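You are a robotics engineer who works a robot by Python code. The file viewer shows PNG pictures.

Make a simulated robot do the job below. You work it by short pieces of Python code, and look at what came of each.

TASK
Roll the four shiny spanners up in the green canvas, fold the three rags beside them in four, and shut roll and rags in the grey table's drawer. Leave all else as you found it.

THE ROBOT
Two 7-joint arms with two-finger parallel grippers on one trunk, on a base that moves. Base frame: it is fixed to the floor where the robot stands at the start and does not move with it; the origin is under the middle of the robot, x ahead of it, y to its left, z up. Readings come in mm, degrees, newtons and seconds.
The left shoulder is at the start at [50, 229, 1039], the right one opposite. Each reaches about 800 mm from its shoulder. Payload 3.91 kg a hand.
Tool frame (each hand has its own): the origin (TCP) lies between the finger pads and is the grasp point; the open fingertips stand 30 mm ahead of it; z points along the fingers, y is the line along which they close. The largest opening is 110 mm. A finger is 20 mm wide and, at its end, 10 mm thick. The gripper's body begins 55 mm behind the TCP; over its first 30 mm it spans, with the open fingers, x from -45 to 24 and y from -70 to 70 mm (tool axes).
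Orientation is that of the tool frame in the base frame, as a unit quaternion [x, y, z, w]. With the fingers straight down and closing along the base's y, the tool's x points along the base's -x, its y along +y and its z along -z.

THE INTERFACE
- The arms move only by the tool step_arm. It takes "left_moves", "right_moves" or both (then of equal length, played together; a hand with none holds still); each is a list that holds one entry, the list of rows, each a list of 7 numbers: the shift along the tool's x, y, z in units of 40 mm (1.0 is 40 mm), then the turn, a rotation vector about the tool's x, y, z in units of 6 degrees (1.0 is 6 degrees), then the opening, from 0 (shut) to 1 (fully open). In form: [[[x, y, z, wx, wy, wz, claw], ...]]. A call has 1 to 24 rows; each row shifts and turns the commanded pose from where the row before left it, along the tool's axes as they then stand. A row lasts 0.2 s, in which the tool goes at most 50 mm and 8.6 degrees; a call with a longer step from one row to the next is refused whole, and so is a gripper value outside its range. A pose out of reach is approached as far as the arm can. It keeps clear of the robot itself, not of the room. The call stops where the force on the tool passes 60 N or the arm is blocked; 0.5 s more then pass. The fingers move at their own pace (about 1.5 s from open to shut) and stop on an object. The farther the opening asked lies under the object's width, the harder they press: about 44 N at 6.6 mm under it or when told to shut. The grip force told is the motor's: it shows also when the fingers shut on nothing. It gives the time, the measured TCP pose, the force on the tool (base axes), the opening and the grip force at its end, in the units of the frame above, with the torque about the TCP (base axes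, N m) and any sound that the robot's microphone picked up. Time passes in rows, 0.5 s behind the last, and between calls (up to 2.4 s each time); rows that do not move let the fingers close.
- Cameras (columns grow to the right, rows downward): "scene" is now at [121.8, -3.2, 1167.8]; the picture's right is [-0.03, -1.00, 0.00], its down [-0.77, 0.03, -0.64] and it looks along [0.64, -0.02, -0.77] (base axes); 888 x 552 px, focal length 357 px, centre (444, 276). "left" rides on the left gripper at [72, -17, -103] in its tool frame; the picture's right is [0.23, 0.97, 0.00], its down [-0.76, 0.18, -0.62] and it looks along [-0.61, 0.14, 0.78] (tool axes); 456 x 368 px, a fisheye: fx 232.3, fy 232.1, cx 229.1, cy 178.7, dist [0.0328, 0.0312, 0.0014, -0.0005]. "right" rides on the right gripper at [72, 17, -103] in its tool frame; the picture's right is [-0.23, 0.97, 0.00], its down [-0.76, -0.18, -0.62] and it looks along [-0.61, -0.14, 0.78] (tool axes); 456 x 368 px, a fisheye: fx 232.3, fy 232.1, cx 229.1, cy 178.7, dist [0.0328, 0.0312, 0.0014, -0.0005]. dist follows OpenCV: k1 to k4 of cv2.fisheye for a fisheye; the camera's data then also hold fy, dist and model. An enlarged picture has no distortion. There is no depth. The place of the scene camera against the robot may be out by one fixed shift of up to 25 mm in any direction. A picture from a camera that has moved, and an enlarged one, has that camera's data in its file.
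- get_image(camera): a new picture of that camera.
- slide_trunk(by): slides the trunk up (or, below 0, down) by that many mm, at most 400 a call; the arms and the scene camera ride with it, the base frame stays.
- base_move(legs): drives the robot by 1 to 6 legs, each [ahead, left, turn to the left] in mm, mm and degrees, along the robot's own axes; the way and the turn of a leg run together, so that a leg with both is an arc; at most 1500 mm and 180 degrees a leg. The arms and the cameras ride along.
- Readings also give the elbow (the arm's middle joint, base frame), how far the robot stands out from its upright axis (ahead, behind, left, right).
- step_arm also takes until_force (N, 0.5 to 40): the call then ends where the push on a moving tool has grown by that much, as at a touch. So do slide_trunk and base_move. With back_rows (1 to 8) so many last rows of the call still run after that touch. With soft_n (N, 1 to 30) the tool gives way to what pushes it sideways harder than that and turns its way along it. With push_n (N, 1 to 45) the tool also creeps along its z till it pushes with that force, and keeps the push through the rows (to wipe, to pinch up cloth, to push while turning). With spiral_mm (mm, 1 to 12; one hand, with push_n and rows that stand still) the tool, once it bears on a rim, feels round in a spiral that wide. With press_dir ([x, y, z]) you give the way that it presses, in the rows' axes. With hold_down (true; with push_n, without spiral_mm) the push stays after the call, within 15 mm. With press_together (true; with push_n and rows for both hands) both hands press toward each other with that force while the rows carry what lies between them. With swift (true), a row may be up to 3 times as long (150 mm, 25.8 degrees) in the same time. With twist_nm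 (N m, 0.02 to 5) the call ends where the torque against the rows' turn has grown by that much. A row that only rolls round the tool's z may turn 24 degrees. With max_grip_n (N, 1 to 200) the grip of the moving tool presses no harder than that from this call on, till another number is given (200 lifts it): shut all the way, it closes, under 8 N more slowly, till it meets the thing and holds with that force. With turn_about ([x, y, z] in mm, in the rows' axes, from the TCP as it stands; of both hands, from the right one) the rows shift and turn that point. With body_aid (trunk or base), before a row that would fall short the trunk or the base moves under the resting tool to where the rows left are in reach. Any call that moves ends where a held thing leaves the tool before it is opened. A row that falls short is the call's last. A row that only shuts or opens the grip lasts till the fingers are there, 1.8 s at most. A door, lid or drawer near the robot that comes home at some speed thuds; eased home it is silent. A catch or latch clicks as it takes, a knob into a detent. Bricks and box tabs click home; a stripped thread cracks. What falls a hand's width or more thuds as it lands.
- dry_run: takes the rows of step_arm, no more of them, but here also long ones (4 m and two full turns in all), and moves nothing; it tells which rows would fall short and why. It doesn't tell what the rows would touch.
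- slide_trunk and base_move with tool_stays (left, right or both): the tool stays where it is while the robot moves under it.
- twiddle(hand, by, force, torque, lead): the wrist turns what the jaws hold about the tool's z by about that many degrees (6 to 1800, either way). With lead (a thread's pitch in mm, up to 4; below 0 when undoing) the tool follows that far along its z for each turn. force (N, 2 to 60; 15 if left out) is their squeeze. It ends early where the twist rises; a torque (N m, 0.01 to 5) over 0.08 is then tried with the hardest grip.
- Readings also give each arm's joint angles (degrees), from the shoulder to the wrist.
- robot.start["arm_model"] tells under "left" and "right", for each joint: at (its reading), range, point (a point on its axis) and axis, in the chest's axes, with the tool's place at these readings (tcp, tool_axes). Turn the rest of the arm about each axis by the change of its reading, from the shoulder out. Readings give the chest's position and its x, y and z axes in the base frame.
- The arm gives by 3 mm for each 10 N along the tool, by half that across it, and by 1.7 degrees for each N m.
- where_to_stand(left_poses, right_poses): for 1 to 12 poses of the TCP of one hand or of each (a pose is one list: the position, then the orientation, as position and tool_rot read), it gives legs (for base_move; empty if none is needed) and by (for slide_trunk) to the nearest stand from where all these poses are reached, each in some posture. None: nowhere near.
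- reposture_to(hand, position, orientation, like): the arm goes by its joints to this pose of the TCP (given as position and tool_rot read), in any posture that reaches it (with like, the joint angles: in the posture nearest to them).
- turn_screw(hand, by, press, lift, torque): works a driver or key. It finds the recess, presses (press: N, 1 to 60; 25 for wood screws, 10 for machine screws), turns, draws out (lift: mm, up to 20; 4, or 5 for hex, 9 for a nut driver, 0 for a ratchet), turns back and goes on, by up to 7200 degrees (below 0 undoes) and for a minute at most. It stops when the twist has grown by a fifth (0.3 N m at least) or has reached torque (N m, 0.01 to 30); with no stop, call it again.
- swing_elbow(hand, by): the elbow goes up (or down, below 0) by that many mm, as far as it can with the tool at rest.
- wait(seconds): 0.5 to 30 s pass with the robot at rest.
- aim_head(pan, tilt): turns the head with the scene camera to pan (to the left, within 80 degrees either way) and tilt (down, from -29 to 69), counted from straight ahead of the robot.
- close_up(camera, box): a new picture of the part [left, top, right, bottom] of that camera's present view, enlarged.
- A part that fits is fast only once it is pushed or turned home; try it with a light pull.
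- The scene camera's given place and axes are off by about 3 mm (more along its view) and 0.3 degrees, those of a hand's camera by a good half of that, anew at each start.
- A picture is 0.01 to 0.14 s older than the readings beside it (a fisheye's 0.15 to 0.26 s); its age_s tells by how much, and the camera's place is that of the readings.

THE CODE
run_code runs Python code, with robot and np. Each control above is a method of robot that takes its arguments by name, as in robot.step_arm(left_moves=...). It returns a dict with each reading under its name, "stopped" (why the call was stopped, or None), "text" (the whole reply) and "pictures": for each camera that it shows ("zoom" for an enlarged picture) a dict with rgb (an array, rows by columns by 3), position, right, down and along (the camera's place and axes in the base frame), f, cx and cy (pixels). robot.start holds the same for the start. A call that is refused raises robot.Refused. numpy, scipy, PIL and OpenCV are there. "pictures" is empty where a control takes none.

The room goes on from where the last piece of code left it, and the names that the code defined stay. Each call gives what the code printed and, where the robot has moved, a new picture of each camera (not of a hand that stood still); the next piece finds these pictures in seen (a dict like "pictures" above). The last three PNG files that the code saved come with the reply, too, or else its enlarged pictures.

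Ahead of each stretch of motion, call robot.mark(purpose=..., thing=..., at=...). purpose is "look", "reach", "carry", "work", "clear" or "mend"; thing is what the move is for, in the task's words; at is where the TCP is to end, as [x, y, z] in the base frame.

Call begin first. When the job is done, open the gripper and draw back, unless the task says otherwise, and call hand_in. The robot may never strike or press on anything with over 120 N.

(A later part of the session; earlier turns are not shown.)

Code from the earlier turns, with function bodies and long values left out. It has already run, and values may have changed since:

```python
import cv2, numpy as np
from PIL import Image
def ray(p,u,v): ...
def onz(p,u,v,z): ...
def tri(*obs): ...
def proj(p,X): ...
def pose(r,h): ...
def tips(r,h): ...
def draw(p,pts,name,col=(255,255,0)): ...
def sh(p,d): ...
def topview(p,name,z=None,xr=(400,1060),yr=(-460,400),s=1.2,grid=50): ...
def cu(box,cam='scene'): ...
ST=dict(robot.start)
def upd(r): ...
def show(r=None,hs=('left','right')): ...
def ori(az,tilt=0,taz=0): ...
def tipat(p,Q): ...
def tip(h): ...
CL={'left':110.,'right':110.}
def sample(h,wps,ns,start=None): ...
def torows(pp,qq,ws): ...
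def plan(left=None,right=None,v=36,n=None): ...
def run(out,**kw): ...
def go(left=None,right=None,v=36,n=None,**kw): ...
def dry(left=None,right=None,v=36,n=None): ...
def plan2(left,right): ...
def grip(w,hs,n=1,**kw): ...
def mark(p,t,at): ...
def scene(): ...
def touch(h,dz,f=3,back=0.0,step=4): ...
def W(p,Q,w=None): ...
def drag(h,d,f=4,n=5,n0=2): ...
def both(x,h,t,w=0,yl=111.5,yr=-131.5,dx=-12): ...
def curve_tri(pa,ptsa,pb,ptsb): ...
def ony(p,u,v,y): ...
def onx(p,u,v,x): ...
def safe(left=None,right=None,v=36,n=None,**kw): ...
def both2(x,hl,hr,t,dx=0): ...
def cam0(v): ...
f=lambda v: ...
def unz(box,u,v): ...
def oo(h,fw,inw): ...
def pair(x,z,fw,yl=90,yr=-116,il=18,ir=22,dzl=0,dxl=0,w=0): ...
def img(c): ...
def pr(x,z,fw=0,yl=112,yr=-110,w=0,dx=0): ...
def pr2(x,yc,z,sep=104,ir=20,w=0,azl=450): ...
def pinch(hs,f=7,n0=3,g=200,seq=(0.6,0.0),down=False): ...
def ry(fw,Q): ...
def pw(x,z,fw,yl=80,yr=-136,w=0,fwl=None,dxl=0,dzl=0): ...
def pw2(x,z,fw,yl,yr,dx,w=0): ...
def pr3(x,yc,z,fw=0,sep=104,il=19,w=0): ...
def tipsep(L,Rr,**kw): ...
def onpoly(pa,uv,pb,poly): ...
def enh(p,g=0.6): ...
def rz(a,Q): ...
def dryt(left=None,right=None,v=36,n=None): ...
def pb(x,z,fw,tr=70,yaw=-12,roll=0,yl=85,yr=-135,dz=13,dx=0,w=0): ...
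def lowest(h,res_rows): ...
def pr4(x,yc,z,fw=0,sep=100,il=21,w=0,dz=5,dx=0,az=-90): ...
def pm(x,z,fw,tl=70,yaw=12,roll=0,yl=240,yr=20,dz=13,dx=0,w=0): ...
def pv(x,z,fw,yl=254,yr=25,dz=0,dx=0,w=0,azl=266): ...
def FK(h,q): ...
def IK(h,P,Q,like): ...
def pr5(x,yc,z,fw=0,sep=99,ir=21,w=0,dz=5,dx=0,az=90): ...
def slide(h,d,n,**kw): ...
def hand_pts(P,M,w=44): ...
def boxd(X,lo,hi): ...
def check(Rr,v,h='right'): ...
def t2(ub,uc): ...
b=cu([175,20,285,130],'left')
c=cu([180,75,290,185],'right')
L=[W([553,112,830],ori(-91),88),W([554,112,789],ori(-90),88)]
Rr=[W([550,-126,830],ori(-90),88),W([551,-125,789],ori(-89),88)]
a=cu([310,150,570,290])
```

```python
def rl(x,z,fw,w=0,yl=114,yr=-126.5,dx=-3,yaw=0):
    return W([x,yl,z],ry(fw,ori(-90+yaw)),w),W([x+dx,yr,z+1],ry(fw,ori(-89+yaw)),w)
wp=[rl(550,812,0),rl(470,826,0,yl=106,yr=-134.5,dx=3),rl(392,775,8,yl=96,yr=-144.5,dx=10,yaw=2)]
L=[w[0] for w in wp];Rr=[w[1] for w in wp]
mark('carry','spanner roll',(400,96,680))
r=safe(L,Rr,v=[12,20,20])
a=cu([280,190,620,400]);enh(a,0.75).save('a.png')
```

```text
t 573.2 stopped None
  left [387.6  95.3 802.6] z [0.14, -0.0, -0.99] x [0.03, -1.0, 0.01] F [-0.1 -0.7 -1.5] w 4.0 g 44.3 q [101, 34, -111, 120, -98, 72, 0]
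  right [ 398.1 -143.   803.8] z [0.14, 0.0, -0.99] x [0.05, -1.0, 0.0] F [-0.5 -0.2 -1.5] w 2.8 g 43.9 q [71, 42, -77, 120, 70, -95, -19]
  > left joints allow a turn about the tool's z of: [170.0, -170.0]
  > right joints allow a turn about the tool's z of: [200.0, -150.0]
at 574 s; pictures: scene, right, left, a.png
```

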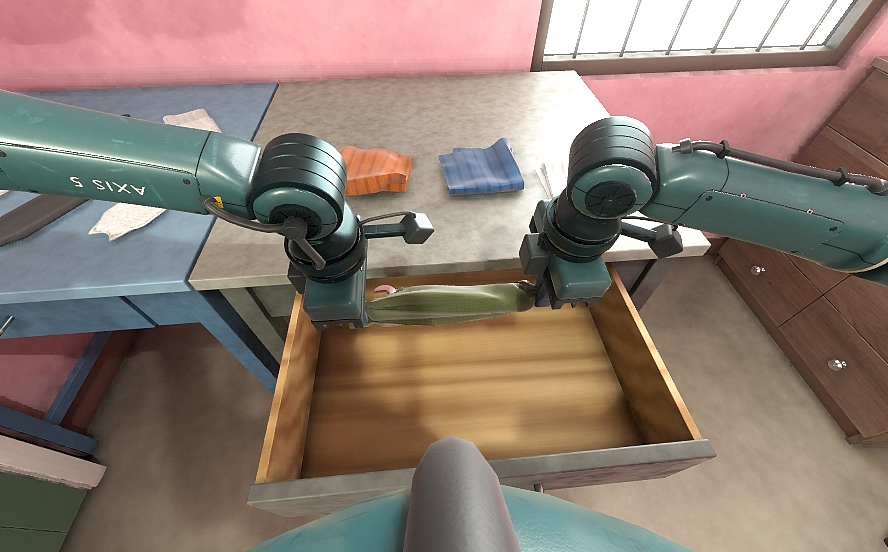

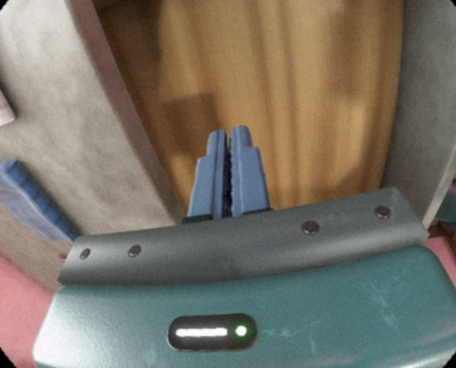

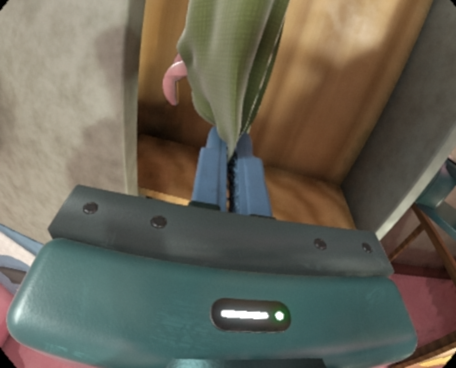

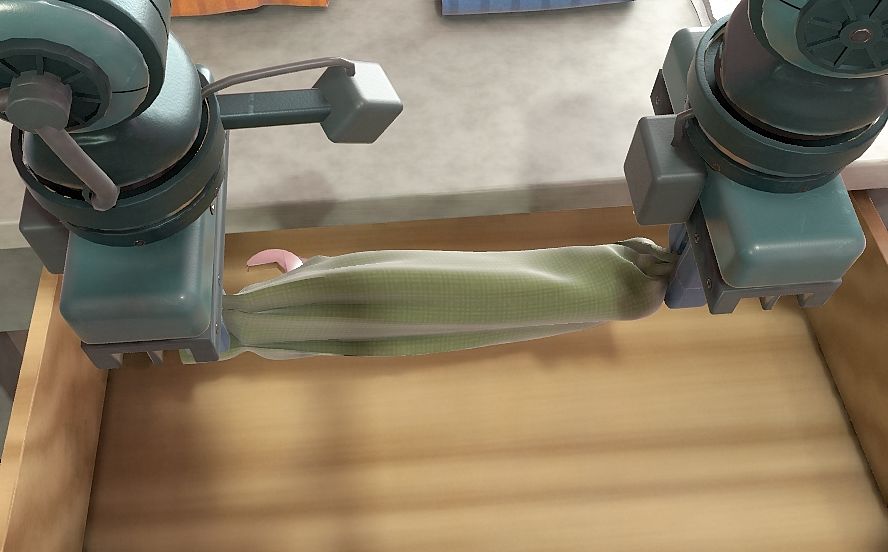

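```python
k=dict(yl=95,yr=-143.5,dx=10,yaw=2)
wp=[rl(400,728,16,**k),rl(414,674,25,**k)]
L=[w[0] for w in wp];Rr=[w[1] for w in wp]
r=safe(L,Rr,v=16)
if r and not r['stopped']:
    l,rr=rl(404,644,25,**k)
    r=go([l],[rr],v=4,until_force=3.5)
print(tip('left'),tip('right'))
a=cu([280,230,620,440]);enh(a,0.75).save('a.png')
```

```text
t 579.7 stopped None
  left [401.6  95.1 701.8] z [0.43, 0.0, -0.91] x [0.03, -1.0, 0.01] F [ 0.5  0.4 -1.9] w 4.0 g 43.9 q [88, 29, -122, 120, -136, 69, 20]
  right [ 412.1 -143.5  702.9] z [0.42, -0.0, -0.91] x [0.05, -1.0, 0.02] F [-1.  -1.5 -1.8] w 2.8 g 44.1 q [58, 43, -88, 120, 36, -80, -13]
  > left joints allow a turn about the tool's z of: [210.0, -200.0]
  > right joints allow a turn about the tool's z of: [250.0, -200.0]
t 582.3 stopped stopped in row 8 (left hand): the force on the tool changed by as much as was asked; the commanded pose now lies on the row's line, as far along as the tool got
  left [393.5  94.9 677.2] z [0.42, 0.0, -0.91] x [0.03, -1.0, 0.01] F [ 0.2 -0.3 -1.6] w 4.0 g 43.7 q [84, 28, -123, 119, -140, 69, 22]
  right [ 403.3 -144.1  678.6] z [0.42, 0.0, -0.91] x [0.05, -1.0, 0.02] F [-0.9 -0.5 -1.2] w 2.8 g 44.2 q [56, 43, -89, 119, 32, -78, -12]
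  > left joints allow a turn about the tool's z of: [210.0, -190.0]
  > right joints allow a turn about the tool's z of: [250.0, -200.0]
  > stopped in row 8 (left hand): the force on the tool changed by as much as was asked; the commanded pose now lies on the row's line, as far along as the tool got
[406.2  94.9 650. ] [ 415.9 -144.   651.4]
at 582 s; pictures: scene, right, left, a.png
```

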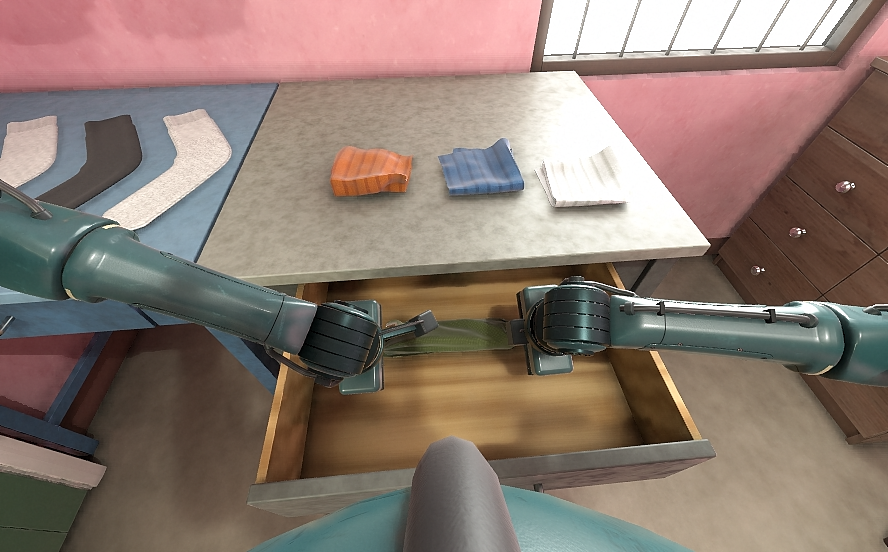

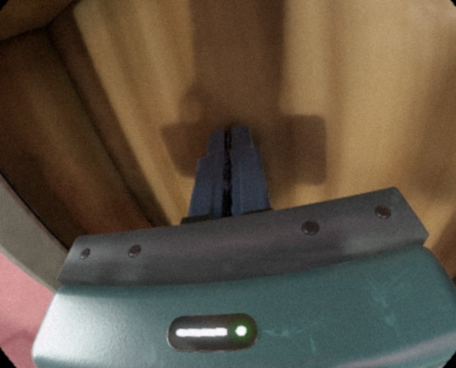

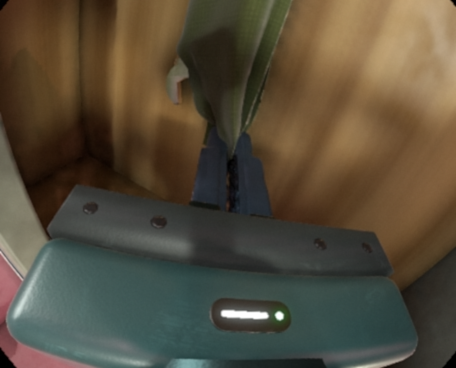

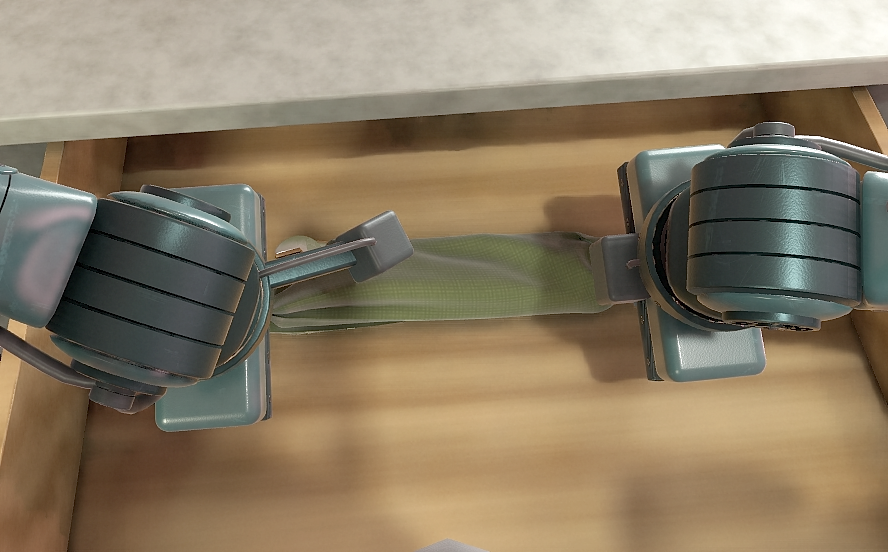

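```python
mark('clear','spanner roll',(385,95,800))
Pl,Ql=pose(ST,'left');Pr,Qr=pose(ST,'right')
L=[(Pl+[0,0,4],Ql,16),(Pl+[0,2,9],Ql,40),(Pl-Ql.apply([0,0,55])+[0,8,9],Ql,40),W([392,118,790],ry(10,ori(-90)),40)]
Rr=[(Pr+[0,0,4],Qr,16),(Pr+[0,-2,9],Qr,40),(Pr-Qr.apply([0,0,55])+[0,-8,9],Qr,40),W([402,-205,790],ry(10,ori(-88)),40)]
r=safe(L,Rr,v=[4,4,18,26],n=[2,3,3,4])
a=cu([290,260,610,420]);enh(a,0.7).save('a.png')
```

```text
t 585.9 stopped None
  left [385.8 118.7 820.1] z [0.17, -0.01, -0.98] x [-0.0, -1.0, 0.01] F [-0.4 -1.4  0.4] w 40.0 g 0.1 q [104, 40, -110, 125, -98, 73, -3]
  right [ 395.3 -204.   818.8] z [0.18, 0.0, -0.98] x [0.03, -1.0, 0.0] F [-0.5  0.1 -0.1] w 39.7 g 0.1 q [71, 54, -74, 125, 71, -92, -25]
  > left joints allow a turn about the tool's z of: [170.0, -180.0]
  > right joints allow a turn about the tool's z of: [200.0, -150.0]
at 586 s; pictures: scene, right, left, a.png
```

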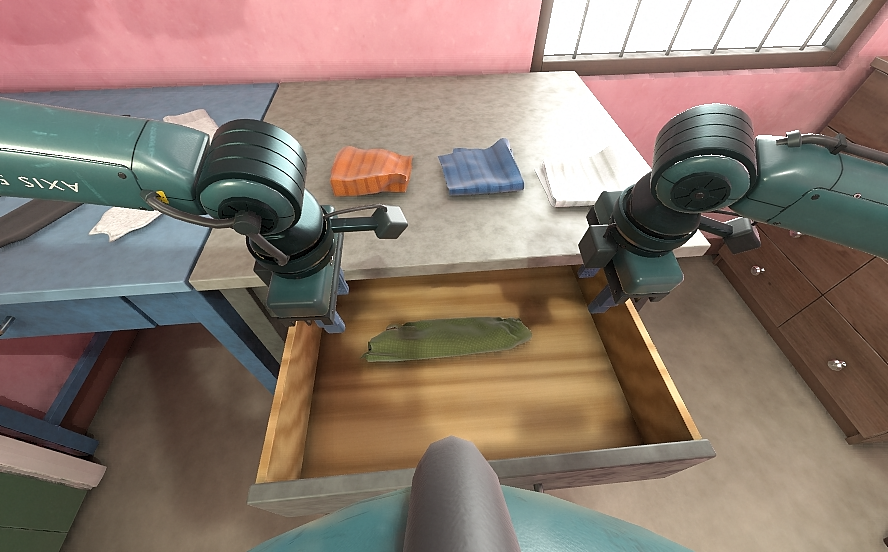

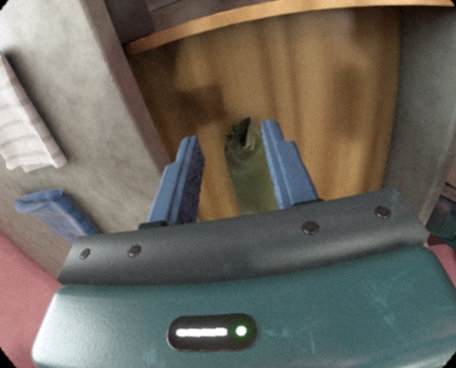

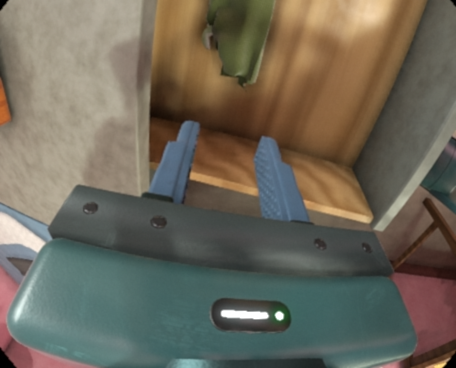

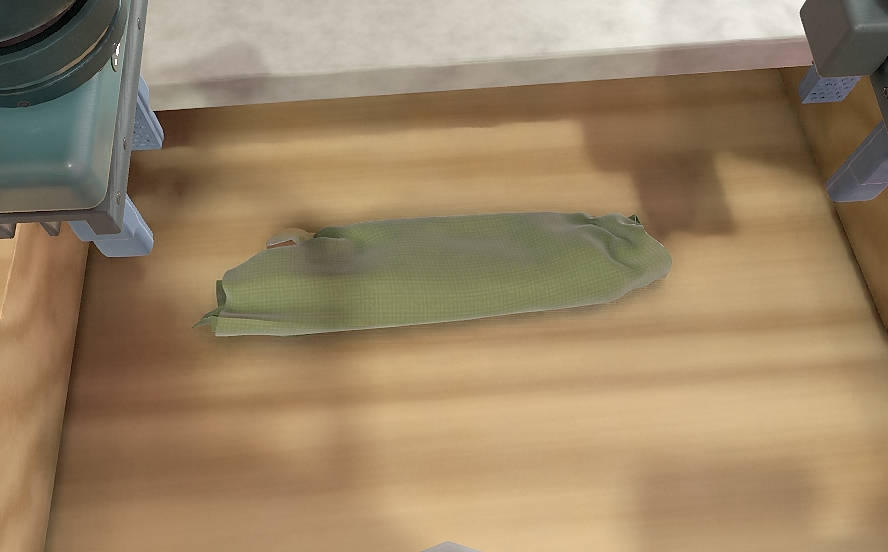

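```python
s0=scene();topview([s0],'t.png',z=650,xr=(200,520),yr=(-310,230),s=2,grid=25)
b=cu([185,0,295,100],'left');enh(b,0.6).resize((684,684),Image.BICUBIC).save('b.png')
a=cu([355,305,445,370]);enh(a,0.7).save('a.png')
```

```text
at 586 s; pictures: t.png, b.png, a.png
```

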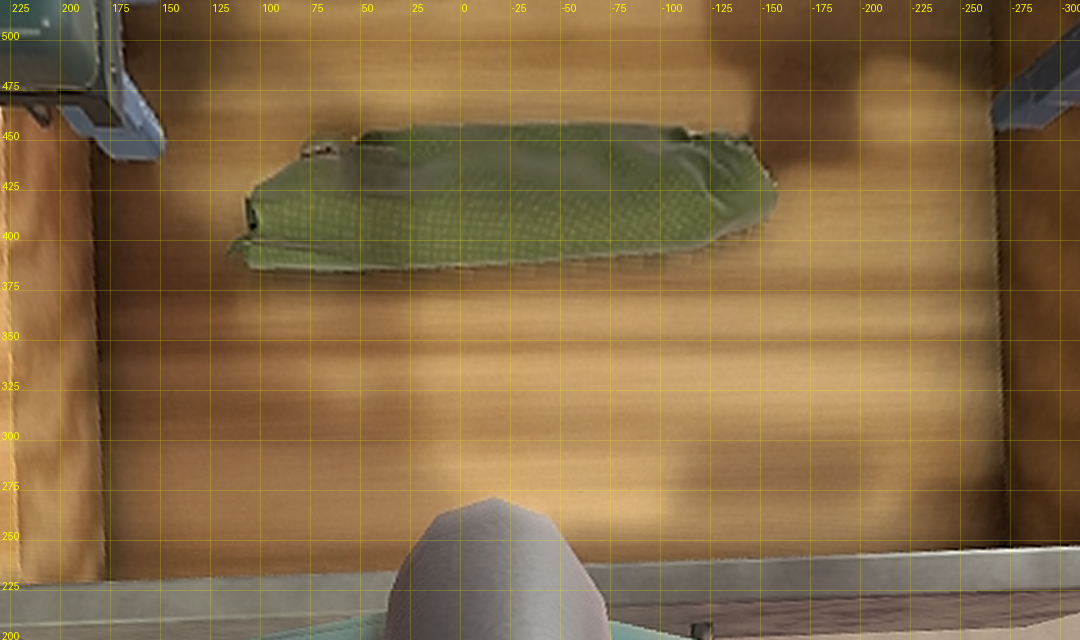

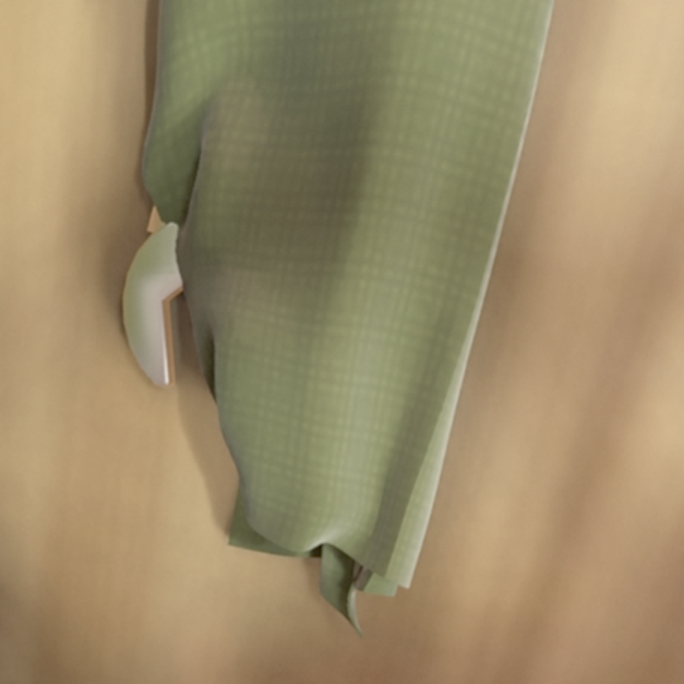

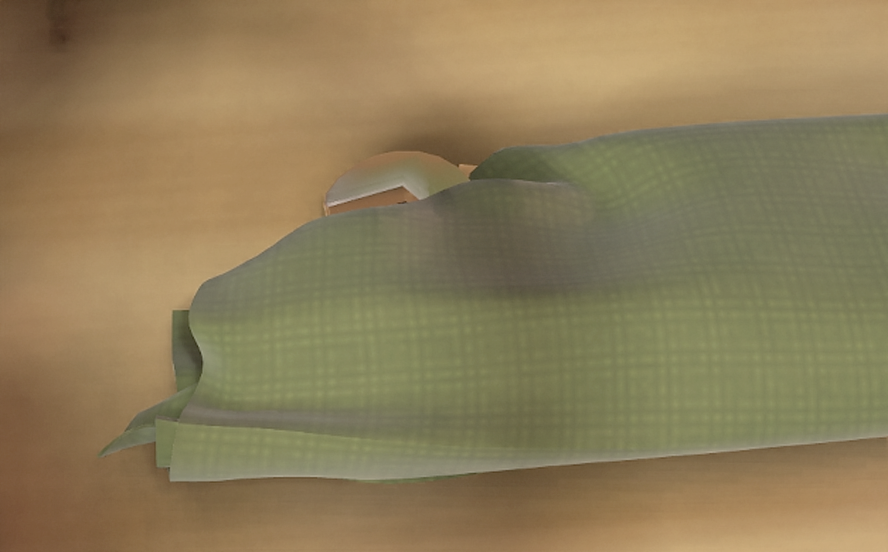

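```python
pL=img('left')
print(onz(b,165/1.5,385/1.5,655),onz(b,125/1.5,300/1.5,655),onz(b,215/1.5,385/1.5,658),onz(b,330/1.5,400/1.5,668))
print(tri((a,324,206),(b,165/1.5,385/1.5)))
QS=ry(33,ori(-90))
L=[W([395,100,740],ry(22,ori(-90)),0),W([414,86,684],QS,0)]
Rr=[W([480,-240,835],ry(9,ori(-89)),44),W([580,-268,838],ry(8,ori(-89)),40)]
print(dryt(L+[W([440,86,660],QS,0)],Rr+[Rr[-1]],v=26))
```

```text
[446.4  82.8 655. ] [457.1  70.3 655. ] [435.4  79.9 658. ] [410.6  75.5 668. ]
(array([450.9,  83.6, 635.6]), [1.8, 1.8])
(11, 'every row is in reach')
at 586 s; pictures: scene
```

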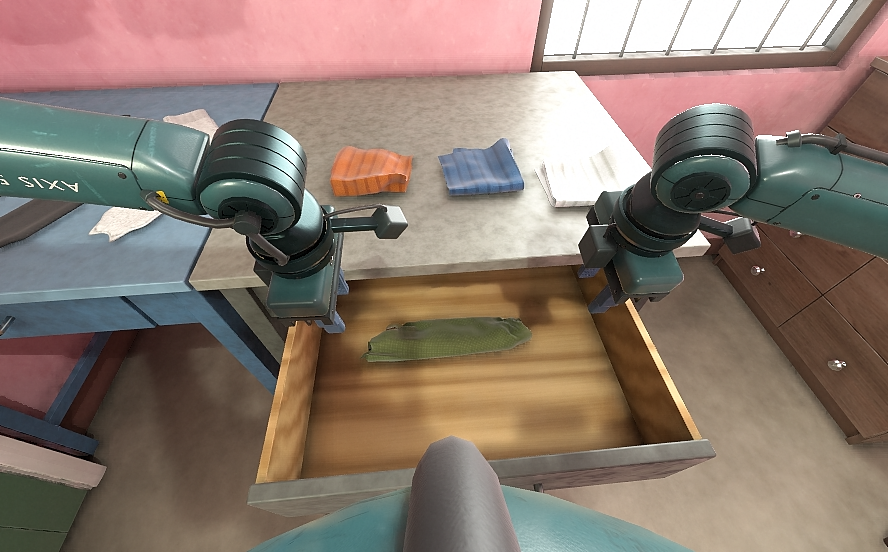

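```python
QS=ry(38,ori(-90))
L=[W([400,100,742],ry(25,ori(-90)),0),W([421,88,686],QS,0)]
print(dryt(L+[W([446,88,655],QS,0)],Rr+[Rr[-1]],v=26))
mark('mend','spanner roll',(403,88,690))
r=safe(L,Rr,v=26)
if r:
    touch('left',34,f=2.5,step=4);print(tip('left'))
b=cu([140,40,330,200],'left');enh(b,0.55).resize((684,684),Image.BICUBIC).save('b.png')
```

```text
(11, 'every row is in reach')
t 588.1 stopped None
  left [403.5  88.1 709. ] z [0.62, 0.01, -0.79] x [0.01, -1.0, -0.01] F [ 0.2 -1.1  0.2] w 0.0 g 34.0 q [86, 26, -125, 124, -152, 78, 29]
  right [ 576.2 -268.1  867.1] z [0.13, -0.01, -0.99] x [0.02, -1.0, 0.01] F [-0.4  0.  -0.3] w 39.7 g 0.0 q [81, 39, -71, 75, 75, -95, -58]
  > left joints allow a turn about the tool's z of: [220.0, -170.0]
  > right joints allow a turn about the tool's z of: [240.0, -110.0]
t 590.3 stopped stopped in row 8 (left hand): the force on the tool changed by as much as was asked; the commanded pose now lies on the row's line, as far along as the tool got
  left [403.3  87.9 684. ] z [0.62, 0.01, -0.79] x [0.0, -1.0, -0.01] F [ 0.3 -1.2  1.8] w 0.0 g 33.8 q [83, 25, -126, 120, -156, 77, 30]
  > left joints allow a turn about the tool's z of: [220.0, -160.0]
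  > stopped in row 8 (left hand): the force on the tool changed by as much as was asked; the commanded pose now lies on the row's line, as far along as the tool got
[421.8  88.1 660.4]
at 590 s; pictures: scene, right, left, b.png
```

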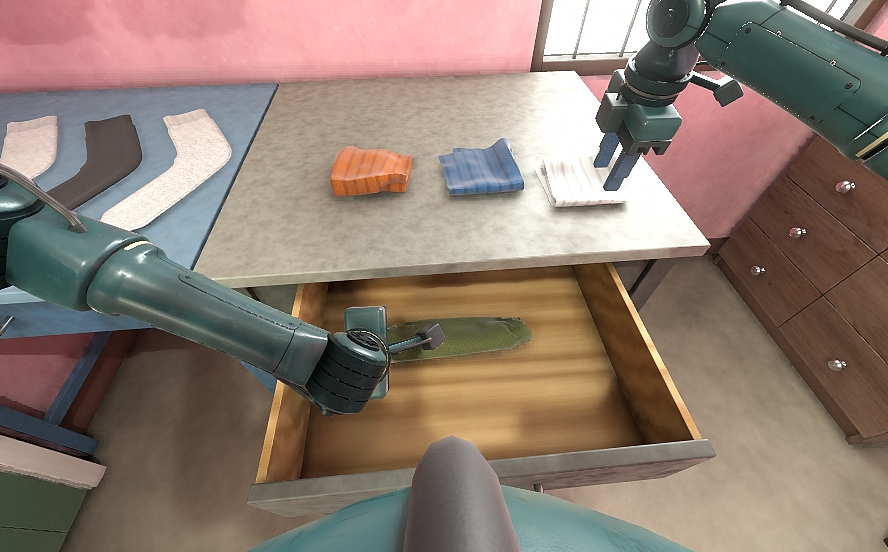

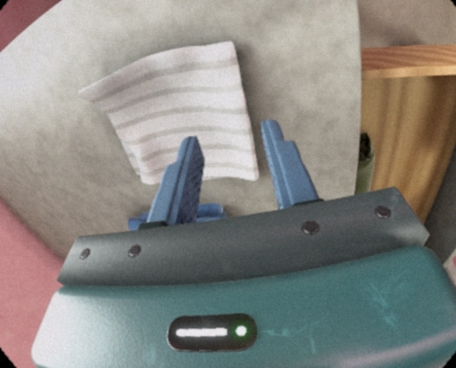

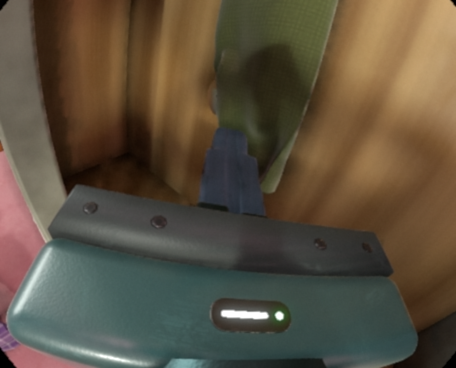

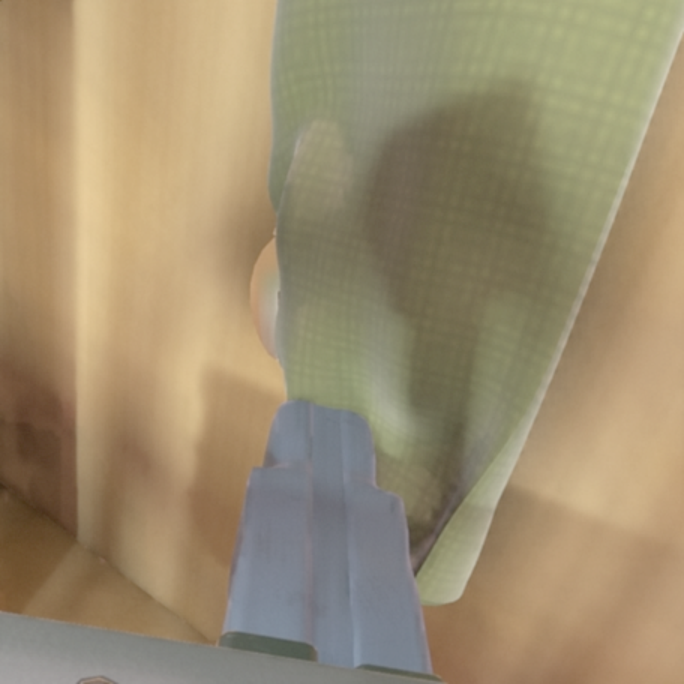

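```python
P,Q=pose(ST,'left');s=Q.inv().apply([22,0,0])/6/40
rows=[[float(v) for v in [*s,0,0,0,0]]]*6
mark('mend','spanner roll',P+[22,0,0])
r=run({'left':rows},push_n=2.5,press_dir=[float(v) for v in Q.inv().apply([0,0,-1])]);show(r,['left']);print(tip('left'))
b=cu([140,40,330,200],'left');enh(b,0.55).resize((684,684),Image.BICUBIC).save('b.png')
```

```text
t 591.9 stopped None
  left [425.4  88.8 681. ] z [0.62, 0.01, -0.79] x [0.01, -1.0, -0.01] F [ 0.  -1.5  0. ] w 0.0 g 33.8 q [83, 25, -125, 116, -154, 73, 28]
  > left joints allow a turn about the tool's z of: [220.0, -170.0]
[443.9  89.1 657.4]
at 592 s; pictures: scene, left, b.png
```

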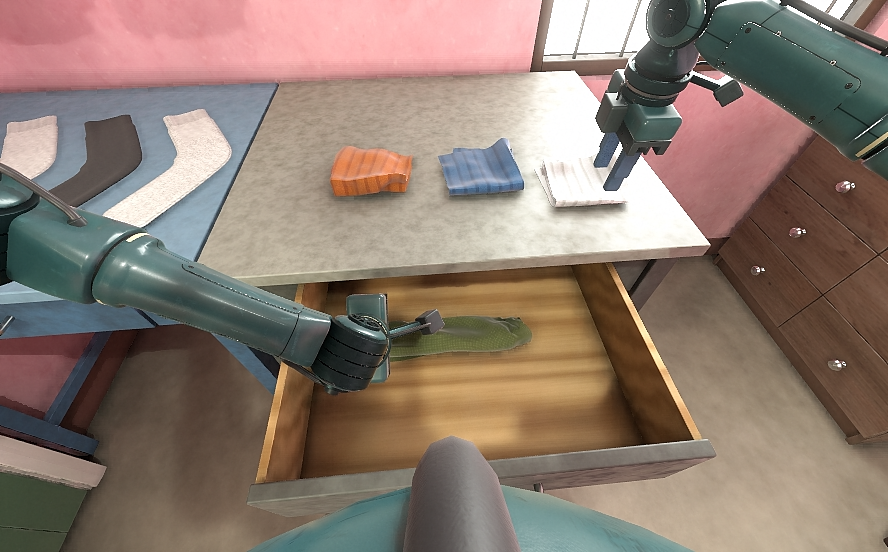

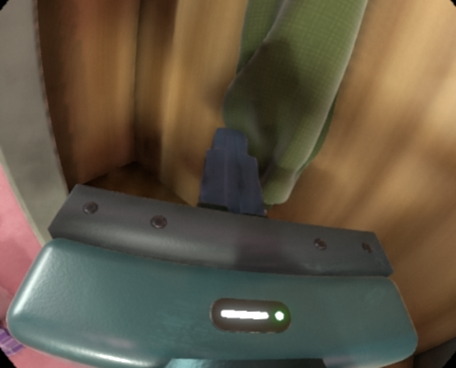

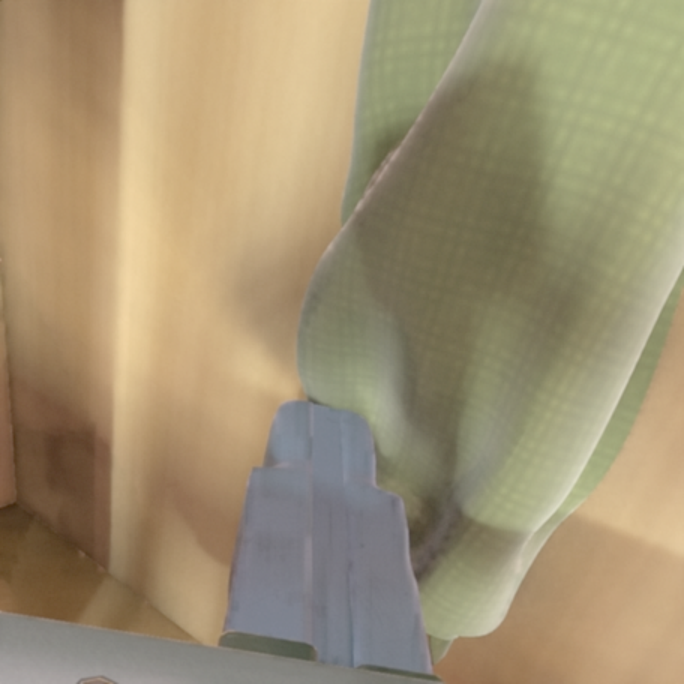

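```python
pR=img('right');s0=scene()
topview([pR],'a.png',z=788,xr=(530,740),yr=(-370,-160),s=3,grid=25)
print(onz(pR,234,42,788),onz(pR,246,110,788),onz(pR,258,178,788))
c=cu([320,130,430,210]);enh(c,0.9).save('c.png')
```

```text
[ 571.4 -324.5  788. ] [ 572.9 -268.4  788. ] [ 573.4 -195.4  788. ]
at 592 s; pictures: a.png, c.png
```

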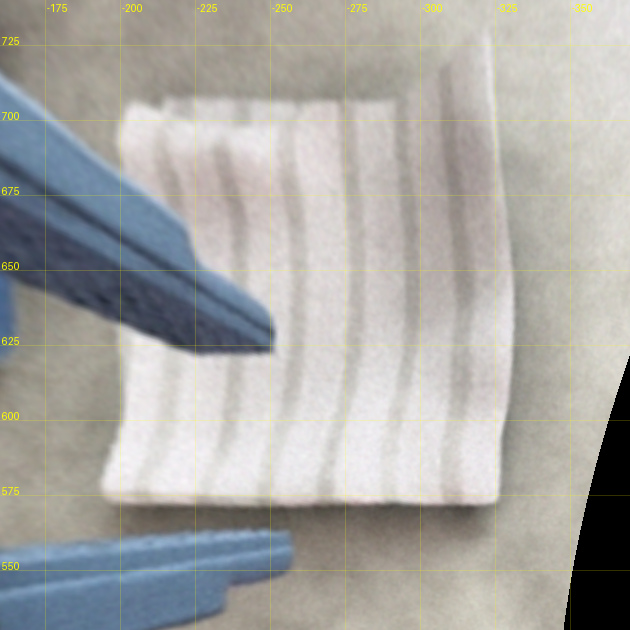

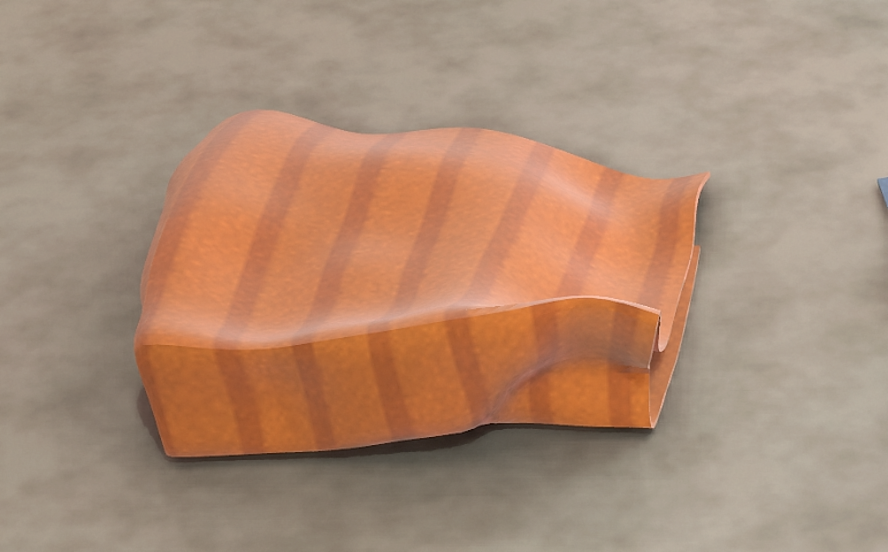

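```python
Pl,Ql=pose(ST,'left')
L=[(Pl+[-14,0,22],Ql,0),W([405,95,790],ry(18,ori(-90)),40),W([500,98,850],ry(10,ori(-90)),52),W([630,100,855],ry(8,ori(-90)),52)]
Rr=[W([582,-266,832],ry(8,ori(-89)),38),W([586,-262,812],ry(8,ori(-89.5)),38),W([588,-261,800],ry(8,ori(-90)),38),W([588,-261,795],ry(8,ori(-90)),38)]
mark('reach','white rag',(584,-261,816))
r=safe(L,Rr,v=[14,34,36,36])
a=cu([330,290,560,390]);enh(a,0.7).save('a.png')
```

```text
t 595.7 stopped None
  left [625.5  99.4 885.7] z [0.14, -0.0, -0.99] x [-0.01, -1.0, 0.0] F [ 0.2 -0.7  0.4] w 52.1 g 0.1 q [99, 14, -102, 54, -82, 81, -50]
  right [ 584.1 -261.1  824.6] z [0.14, -0.0, -0.99] x [-0.0, -1.0, 0.0] F [-0.3 -0.1 -0.1] w 39.7 g 0.0 q [77, 37, -72, 73, 73, -90, -58]
  > left joints allow a turn about the tool's z of: [120.0, -220.0]
  > right joints allow a turn about the tool's z of: [250.0, -110.0]
at 596 s; pictures: scene, right, left, a.png
```

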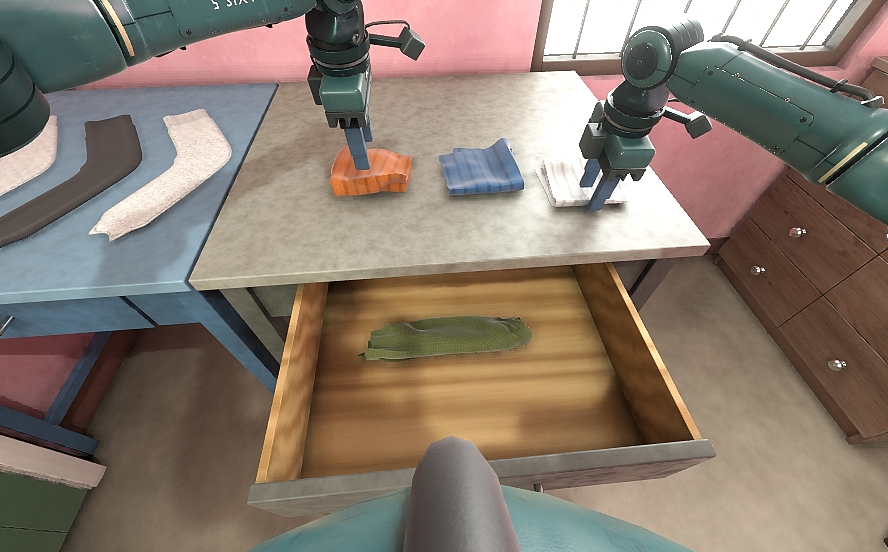

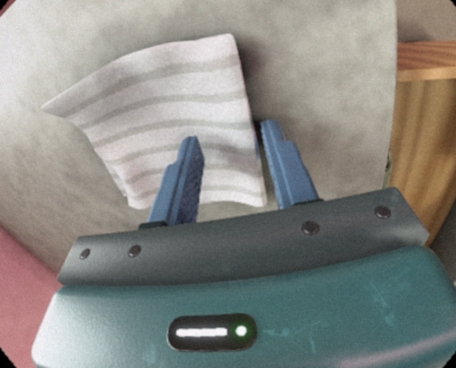

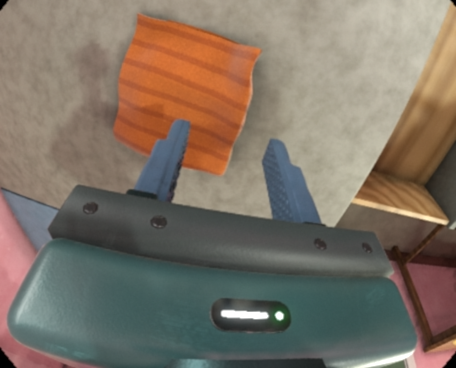

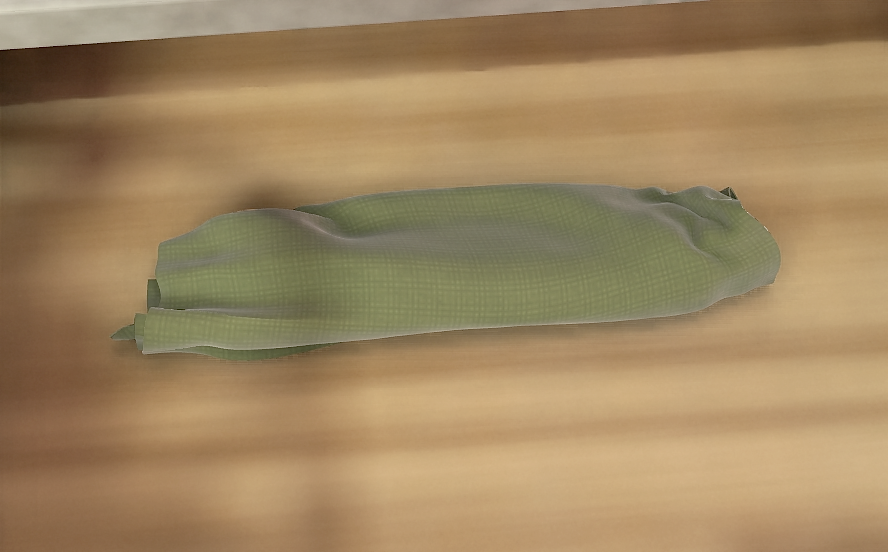

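```python
def spinepinch(h,f=5,steps=4):
    P,Q=pose(ST,h);w=CL[h];dn=[float(v) for v in Q.inv().apply([0,0,-1])]
    ws=np.linspace(w,15,steps+1)[1:];s=Q.inv().apply([(w-15)/2/steps,0,0])/40
    rows=[[0,0,0,0,0,0,w/110]]*2+[[*s,0,0,0,x/110] for x in ws]+[[0,0,0,0,0,0,0]]
    r=run({h:[[float(v) for v in x] for x in rows]},push_n=f,press_dir=dn);show(r,[h]);return r
mark('work','white rag',(596,-261,816))
touch('right',20,f=2.5,step=4);print(tip('right'))
spinepinch('right')
a=cu([520,130,660,230]);Image.fromarray(a['rgb']).save('a.png')
b=cu([130,20,340,230],'right');Image.fromarray(b['rgb']).resize((684,684),Image.BICUBIC).save('b.png')
```

```text
t 597.0 stopped stopped in row 4 (right hand): the force on the tool changed by as much as was asked; the commanded pose now lies on the row's line, as far along as the tool got
  right [ 584.4 -261.1  817.1] z [0.14, -0.0, -0.99] x [-0.0, -1.0, 0.0] F [-0.6 -0.2  0.3] w 39.7 g 0.0 q [77, 37, -72, 73, 73, -89, -58]
  > right joints allow a turn about the tool's z of: [260.0, -110.0]
  > stopped in row 4 (right hand): the force on the tool changed by as much as was asked; the commanded pose now lies on the row's line, as far along as the tool got
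[ 588.5 -261.2  787.4]
t 598.9 stopped None
  right [ 595.3 -260.3  818.6] z [0.15, -0.0, -0.99] x [-0.0, -1.0, 0.0] F [-2.3  0.6  9.1] w 6.2 g 33.8 q [77, 35, -72, 69, 72, -88, -59]
  > right joints allow a turn about the tool's z of: [240.0, -110.0]
at 599 s; pictures: scene, right, a.png, b.png
```

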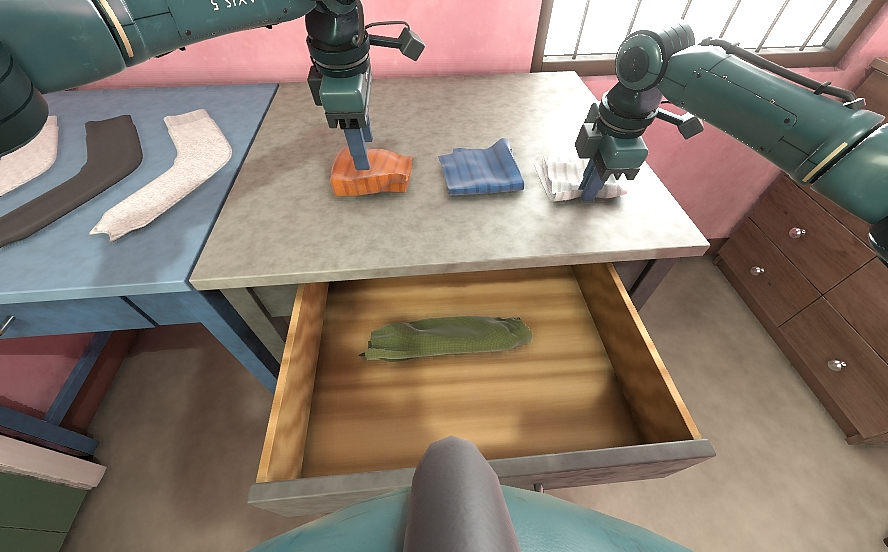

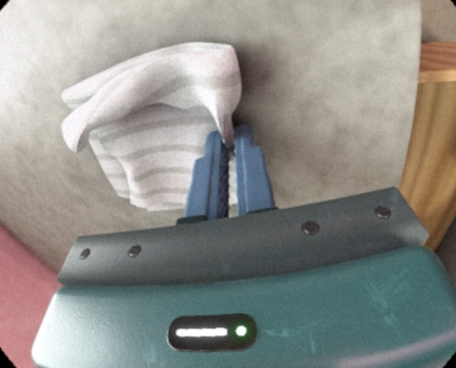

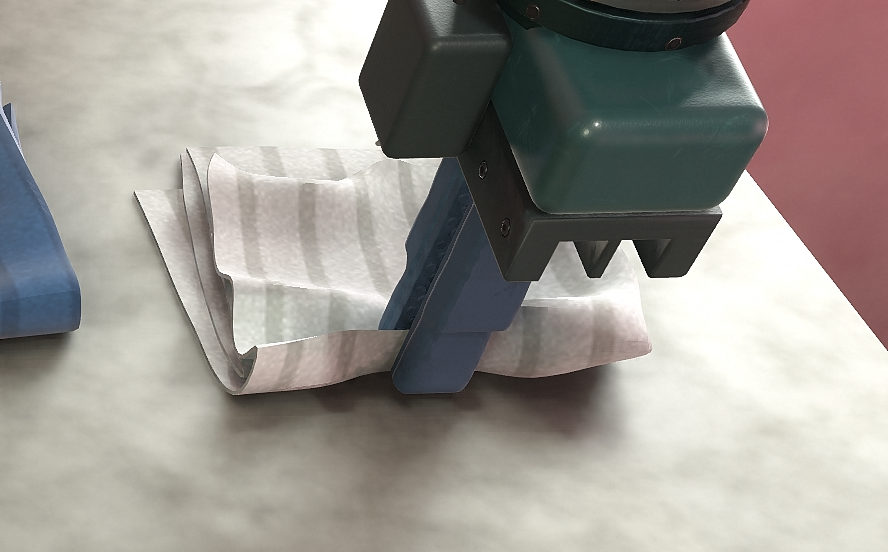

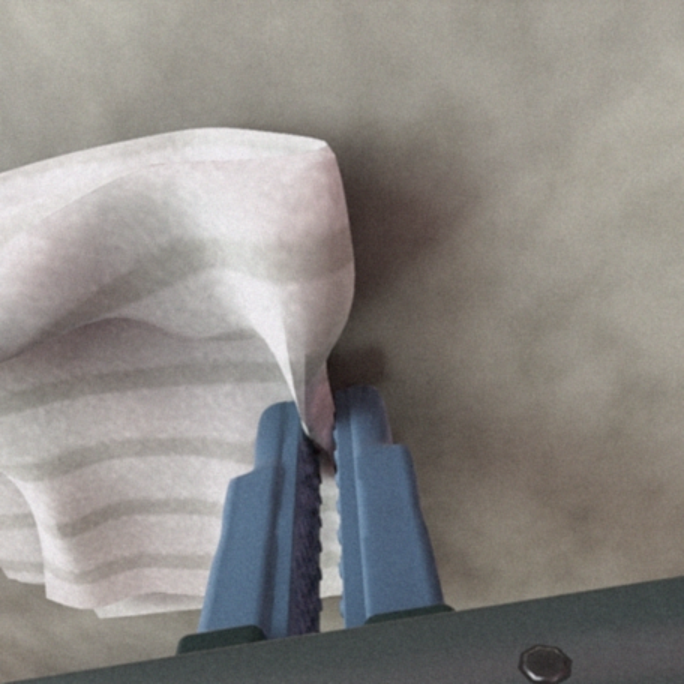

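```python
Rr=[W([570,-250,850],ry(6,ori(-90)),0),W([490,-215,905],ry(3,ori(-89)),0),W([385,-190,860],ori(-88),0)]
mark('carry','white rag',(265,-195,700))
r=safe(None,Rr,v=[20,24,22])
a=cu([500,170,760,400]);Image.fromarray(a['rgb']).save('a.png')
b=cu([130,40,340,230],'right');Image.fromarray(b['rgb']).resize((684,684),Image.BICUBIC).save('b.png')
```

```text
t 602.5 stopped None
  right [ 385.5 -191.5  887.4] z [-0.01, 0.0, -1.0] x [0.03, -1.0, -0.0] F [-0.1 -0.4 -0.3] w 2.8 g 18.3 q [84, 49, -74, 119, 92, -102, -24]
  > right joints allow a turn about the tool's z of: [190.0, -140.0]
at 604 s; pictures: scene, right, a.png, b.png
```

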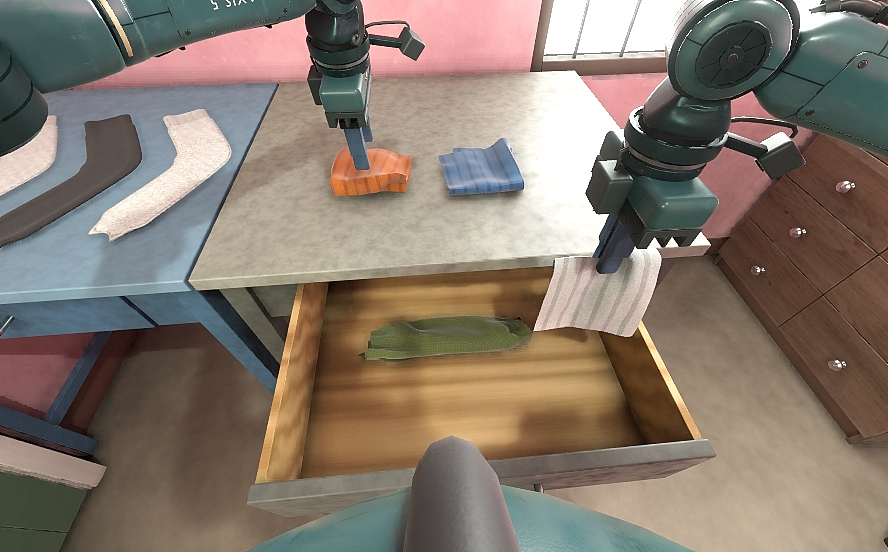

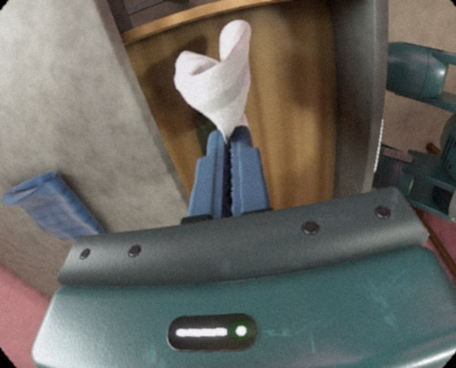

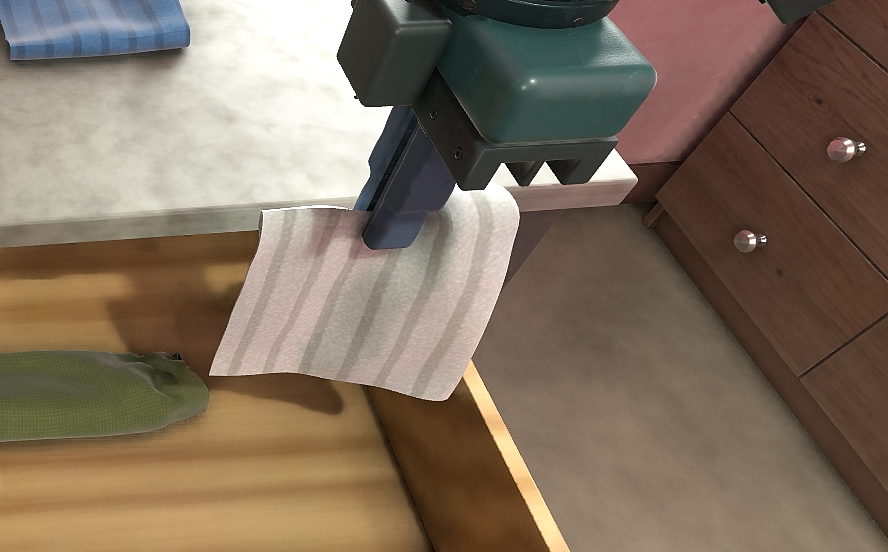

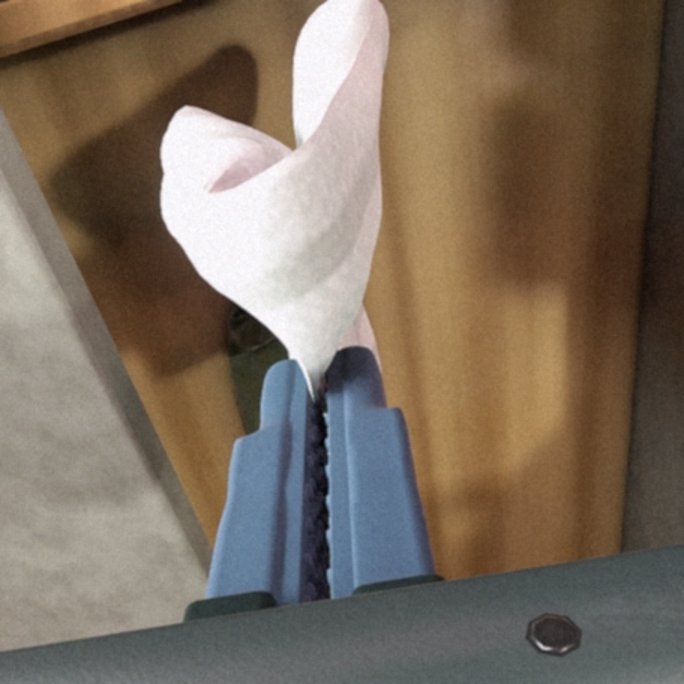

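```python
for uv in [(209,375),(445,400),(260,210),(518,205)]: print(uv,[np.round(onx(a,*uv,x)).tolist() for x in (360,385,410)])
pR=img('right');print('wall top inner',onz(pR,200,22,746),onz(pR,280,3,746))
print('front inner top',onz(pR,362,60,752),onz(pR,366,150,752),'outer',onz(pR,383,60,752),onz(pR,383,150,752))
def lay(h,y,az,x1=262,z1=686,fw=8):
    return [W([394,y,790],ori(az),0),W([378,y-0.7,744],ry(2,ori(az)),0),W([330,y-3,706],ry(5,ori(az)),0),W([x1,y-6,z1],ry(fw,ori(az)),0)]
Rr=lay('right',-186,-87.5)
check(Rr,20);print(dryt(None,Rr,v=20))
```

```text
(209, 375) [[360.0, -122.0, 775.0], [385.0, -136.0, 733.0], [410.0, -149.0, 691.0]]
(445, 400) [[360.0, -264.0, 736.0], [385.0, -292.0, 690.0], [410.0, -321.0, 644.0]]
(260, 210) [[360.0, -119.0, 902.0], [385.0, -132.0, 874.0], [410.0, -145.0, 846.0]]
(518, 205) [[360.0, -227.0, 899.0], [385.0, -252.0, 871.0], [410.0, -277.0, 842.0]]
wall top inner [ 398.8 -267.7  746. ] [ 320.3 -272.4  746. ]
front inner top [ 237.6 -208.6  752. ] [219.5 -89.5 752. ] outer [ 210.7 -207.5  752. ] [191.5 -85.3 752. ]
[(92, 237), (74, 229), (55, 220), (37, 213), (20, 199), (4, 181), (0, 165), (0, 149), (0, 133), (0, 117), (0, 103), (0, 88), (0, 77), (0, 71), (0, 68)]
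(15, 'every row is in reach')
at 604 s; pictures: scene
```

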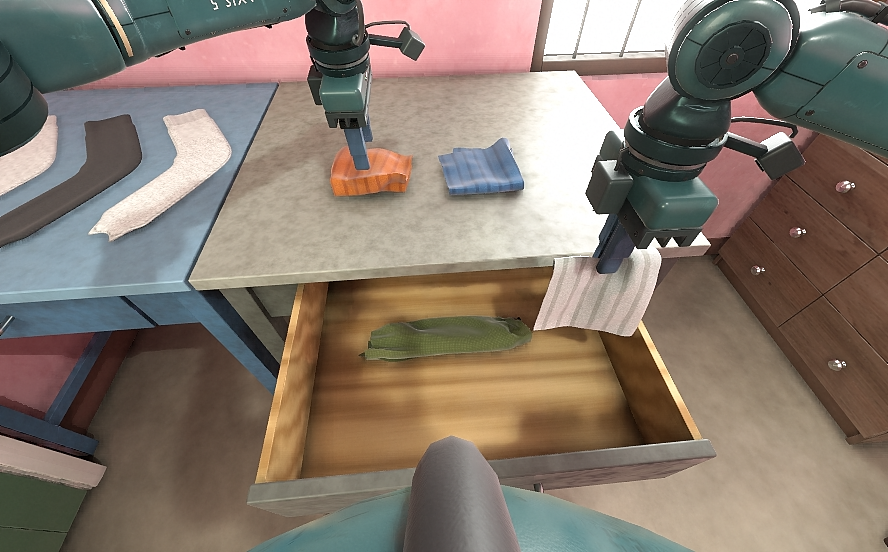

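```python
def lay(y,az,x1=260,z1=687,fw=7,x0=402,z0=762):
    return [W([x0+2,y,z0+35],ori(az),0),W([x0-22,y-1,z0-8],ry(1,ori(az)),0),W([322,y-3.5,z0-34],ry(3,ori(az)),0),W([284,y-5,z1+12],ry(5,ori(az)),0),W([x1,y-6,z1],ry(fw,ori(az)),0)]
Rr=lay(-190,-87.5)
r=safe(None,Rr,v=18);print(tip('right'),ST['right_elbow'])
b=cu([60,0,340,230],'right');enh(b,0.8).resize((684,684),Image.BICUBIC).save('b.png')
```

```text
t 608.1 stopped None
  right [ 256.1 -196.2  717.2] z [0.12, 0.0, -0.99] x [0.04, -1.0, 0.0] F [-0.1 -0.2 -0.1] w 2.8 g 18.4 q [60, 60, -94, 143, 49, -84, -7]
  > right joints allow a turn about the tool's z of: [220.0, -190.0]
[ 259.7 -196.2  687.4] [187.9, -491.1, 946.9]
at 608 s; pictures: scene, right, b.png
```

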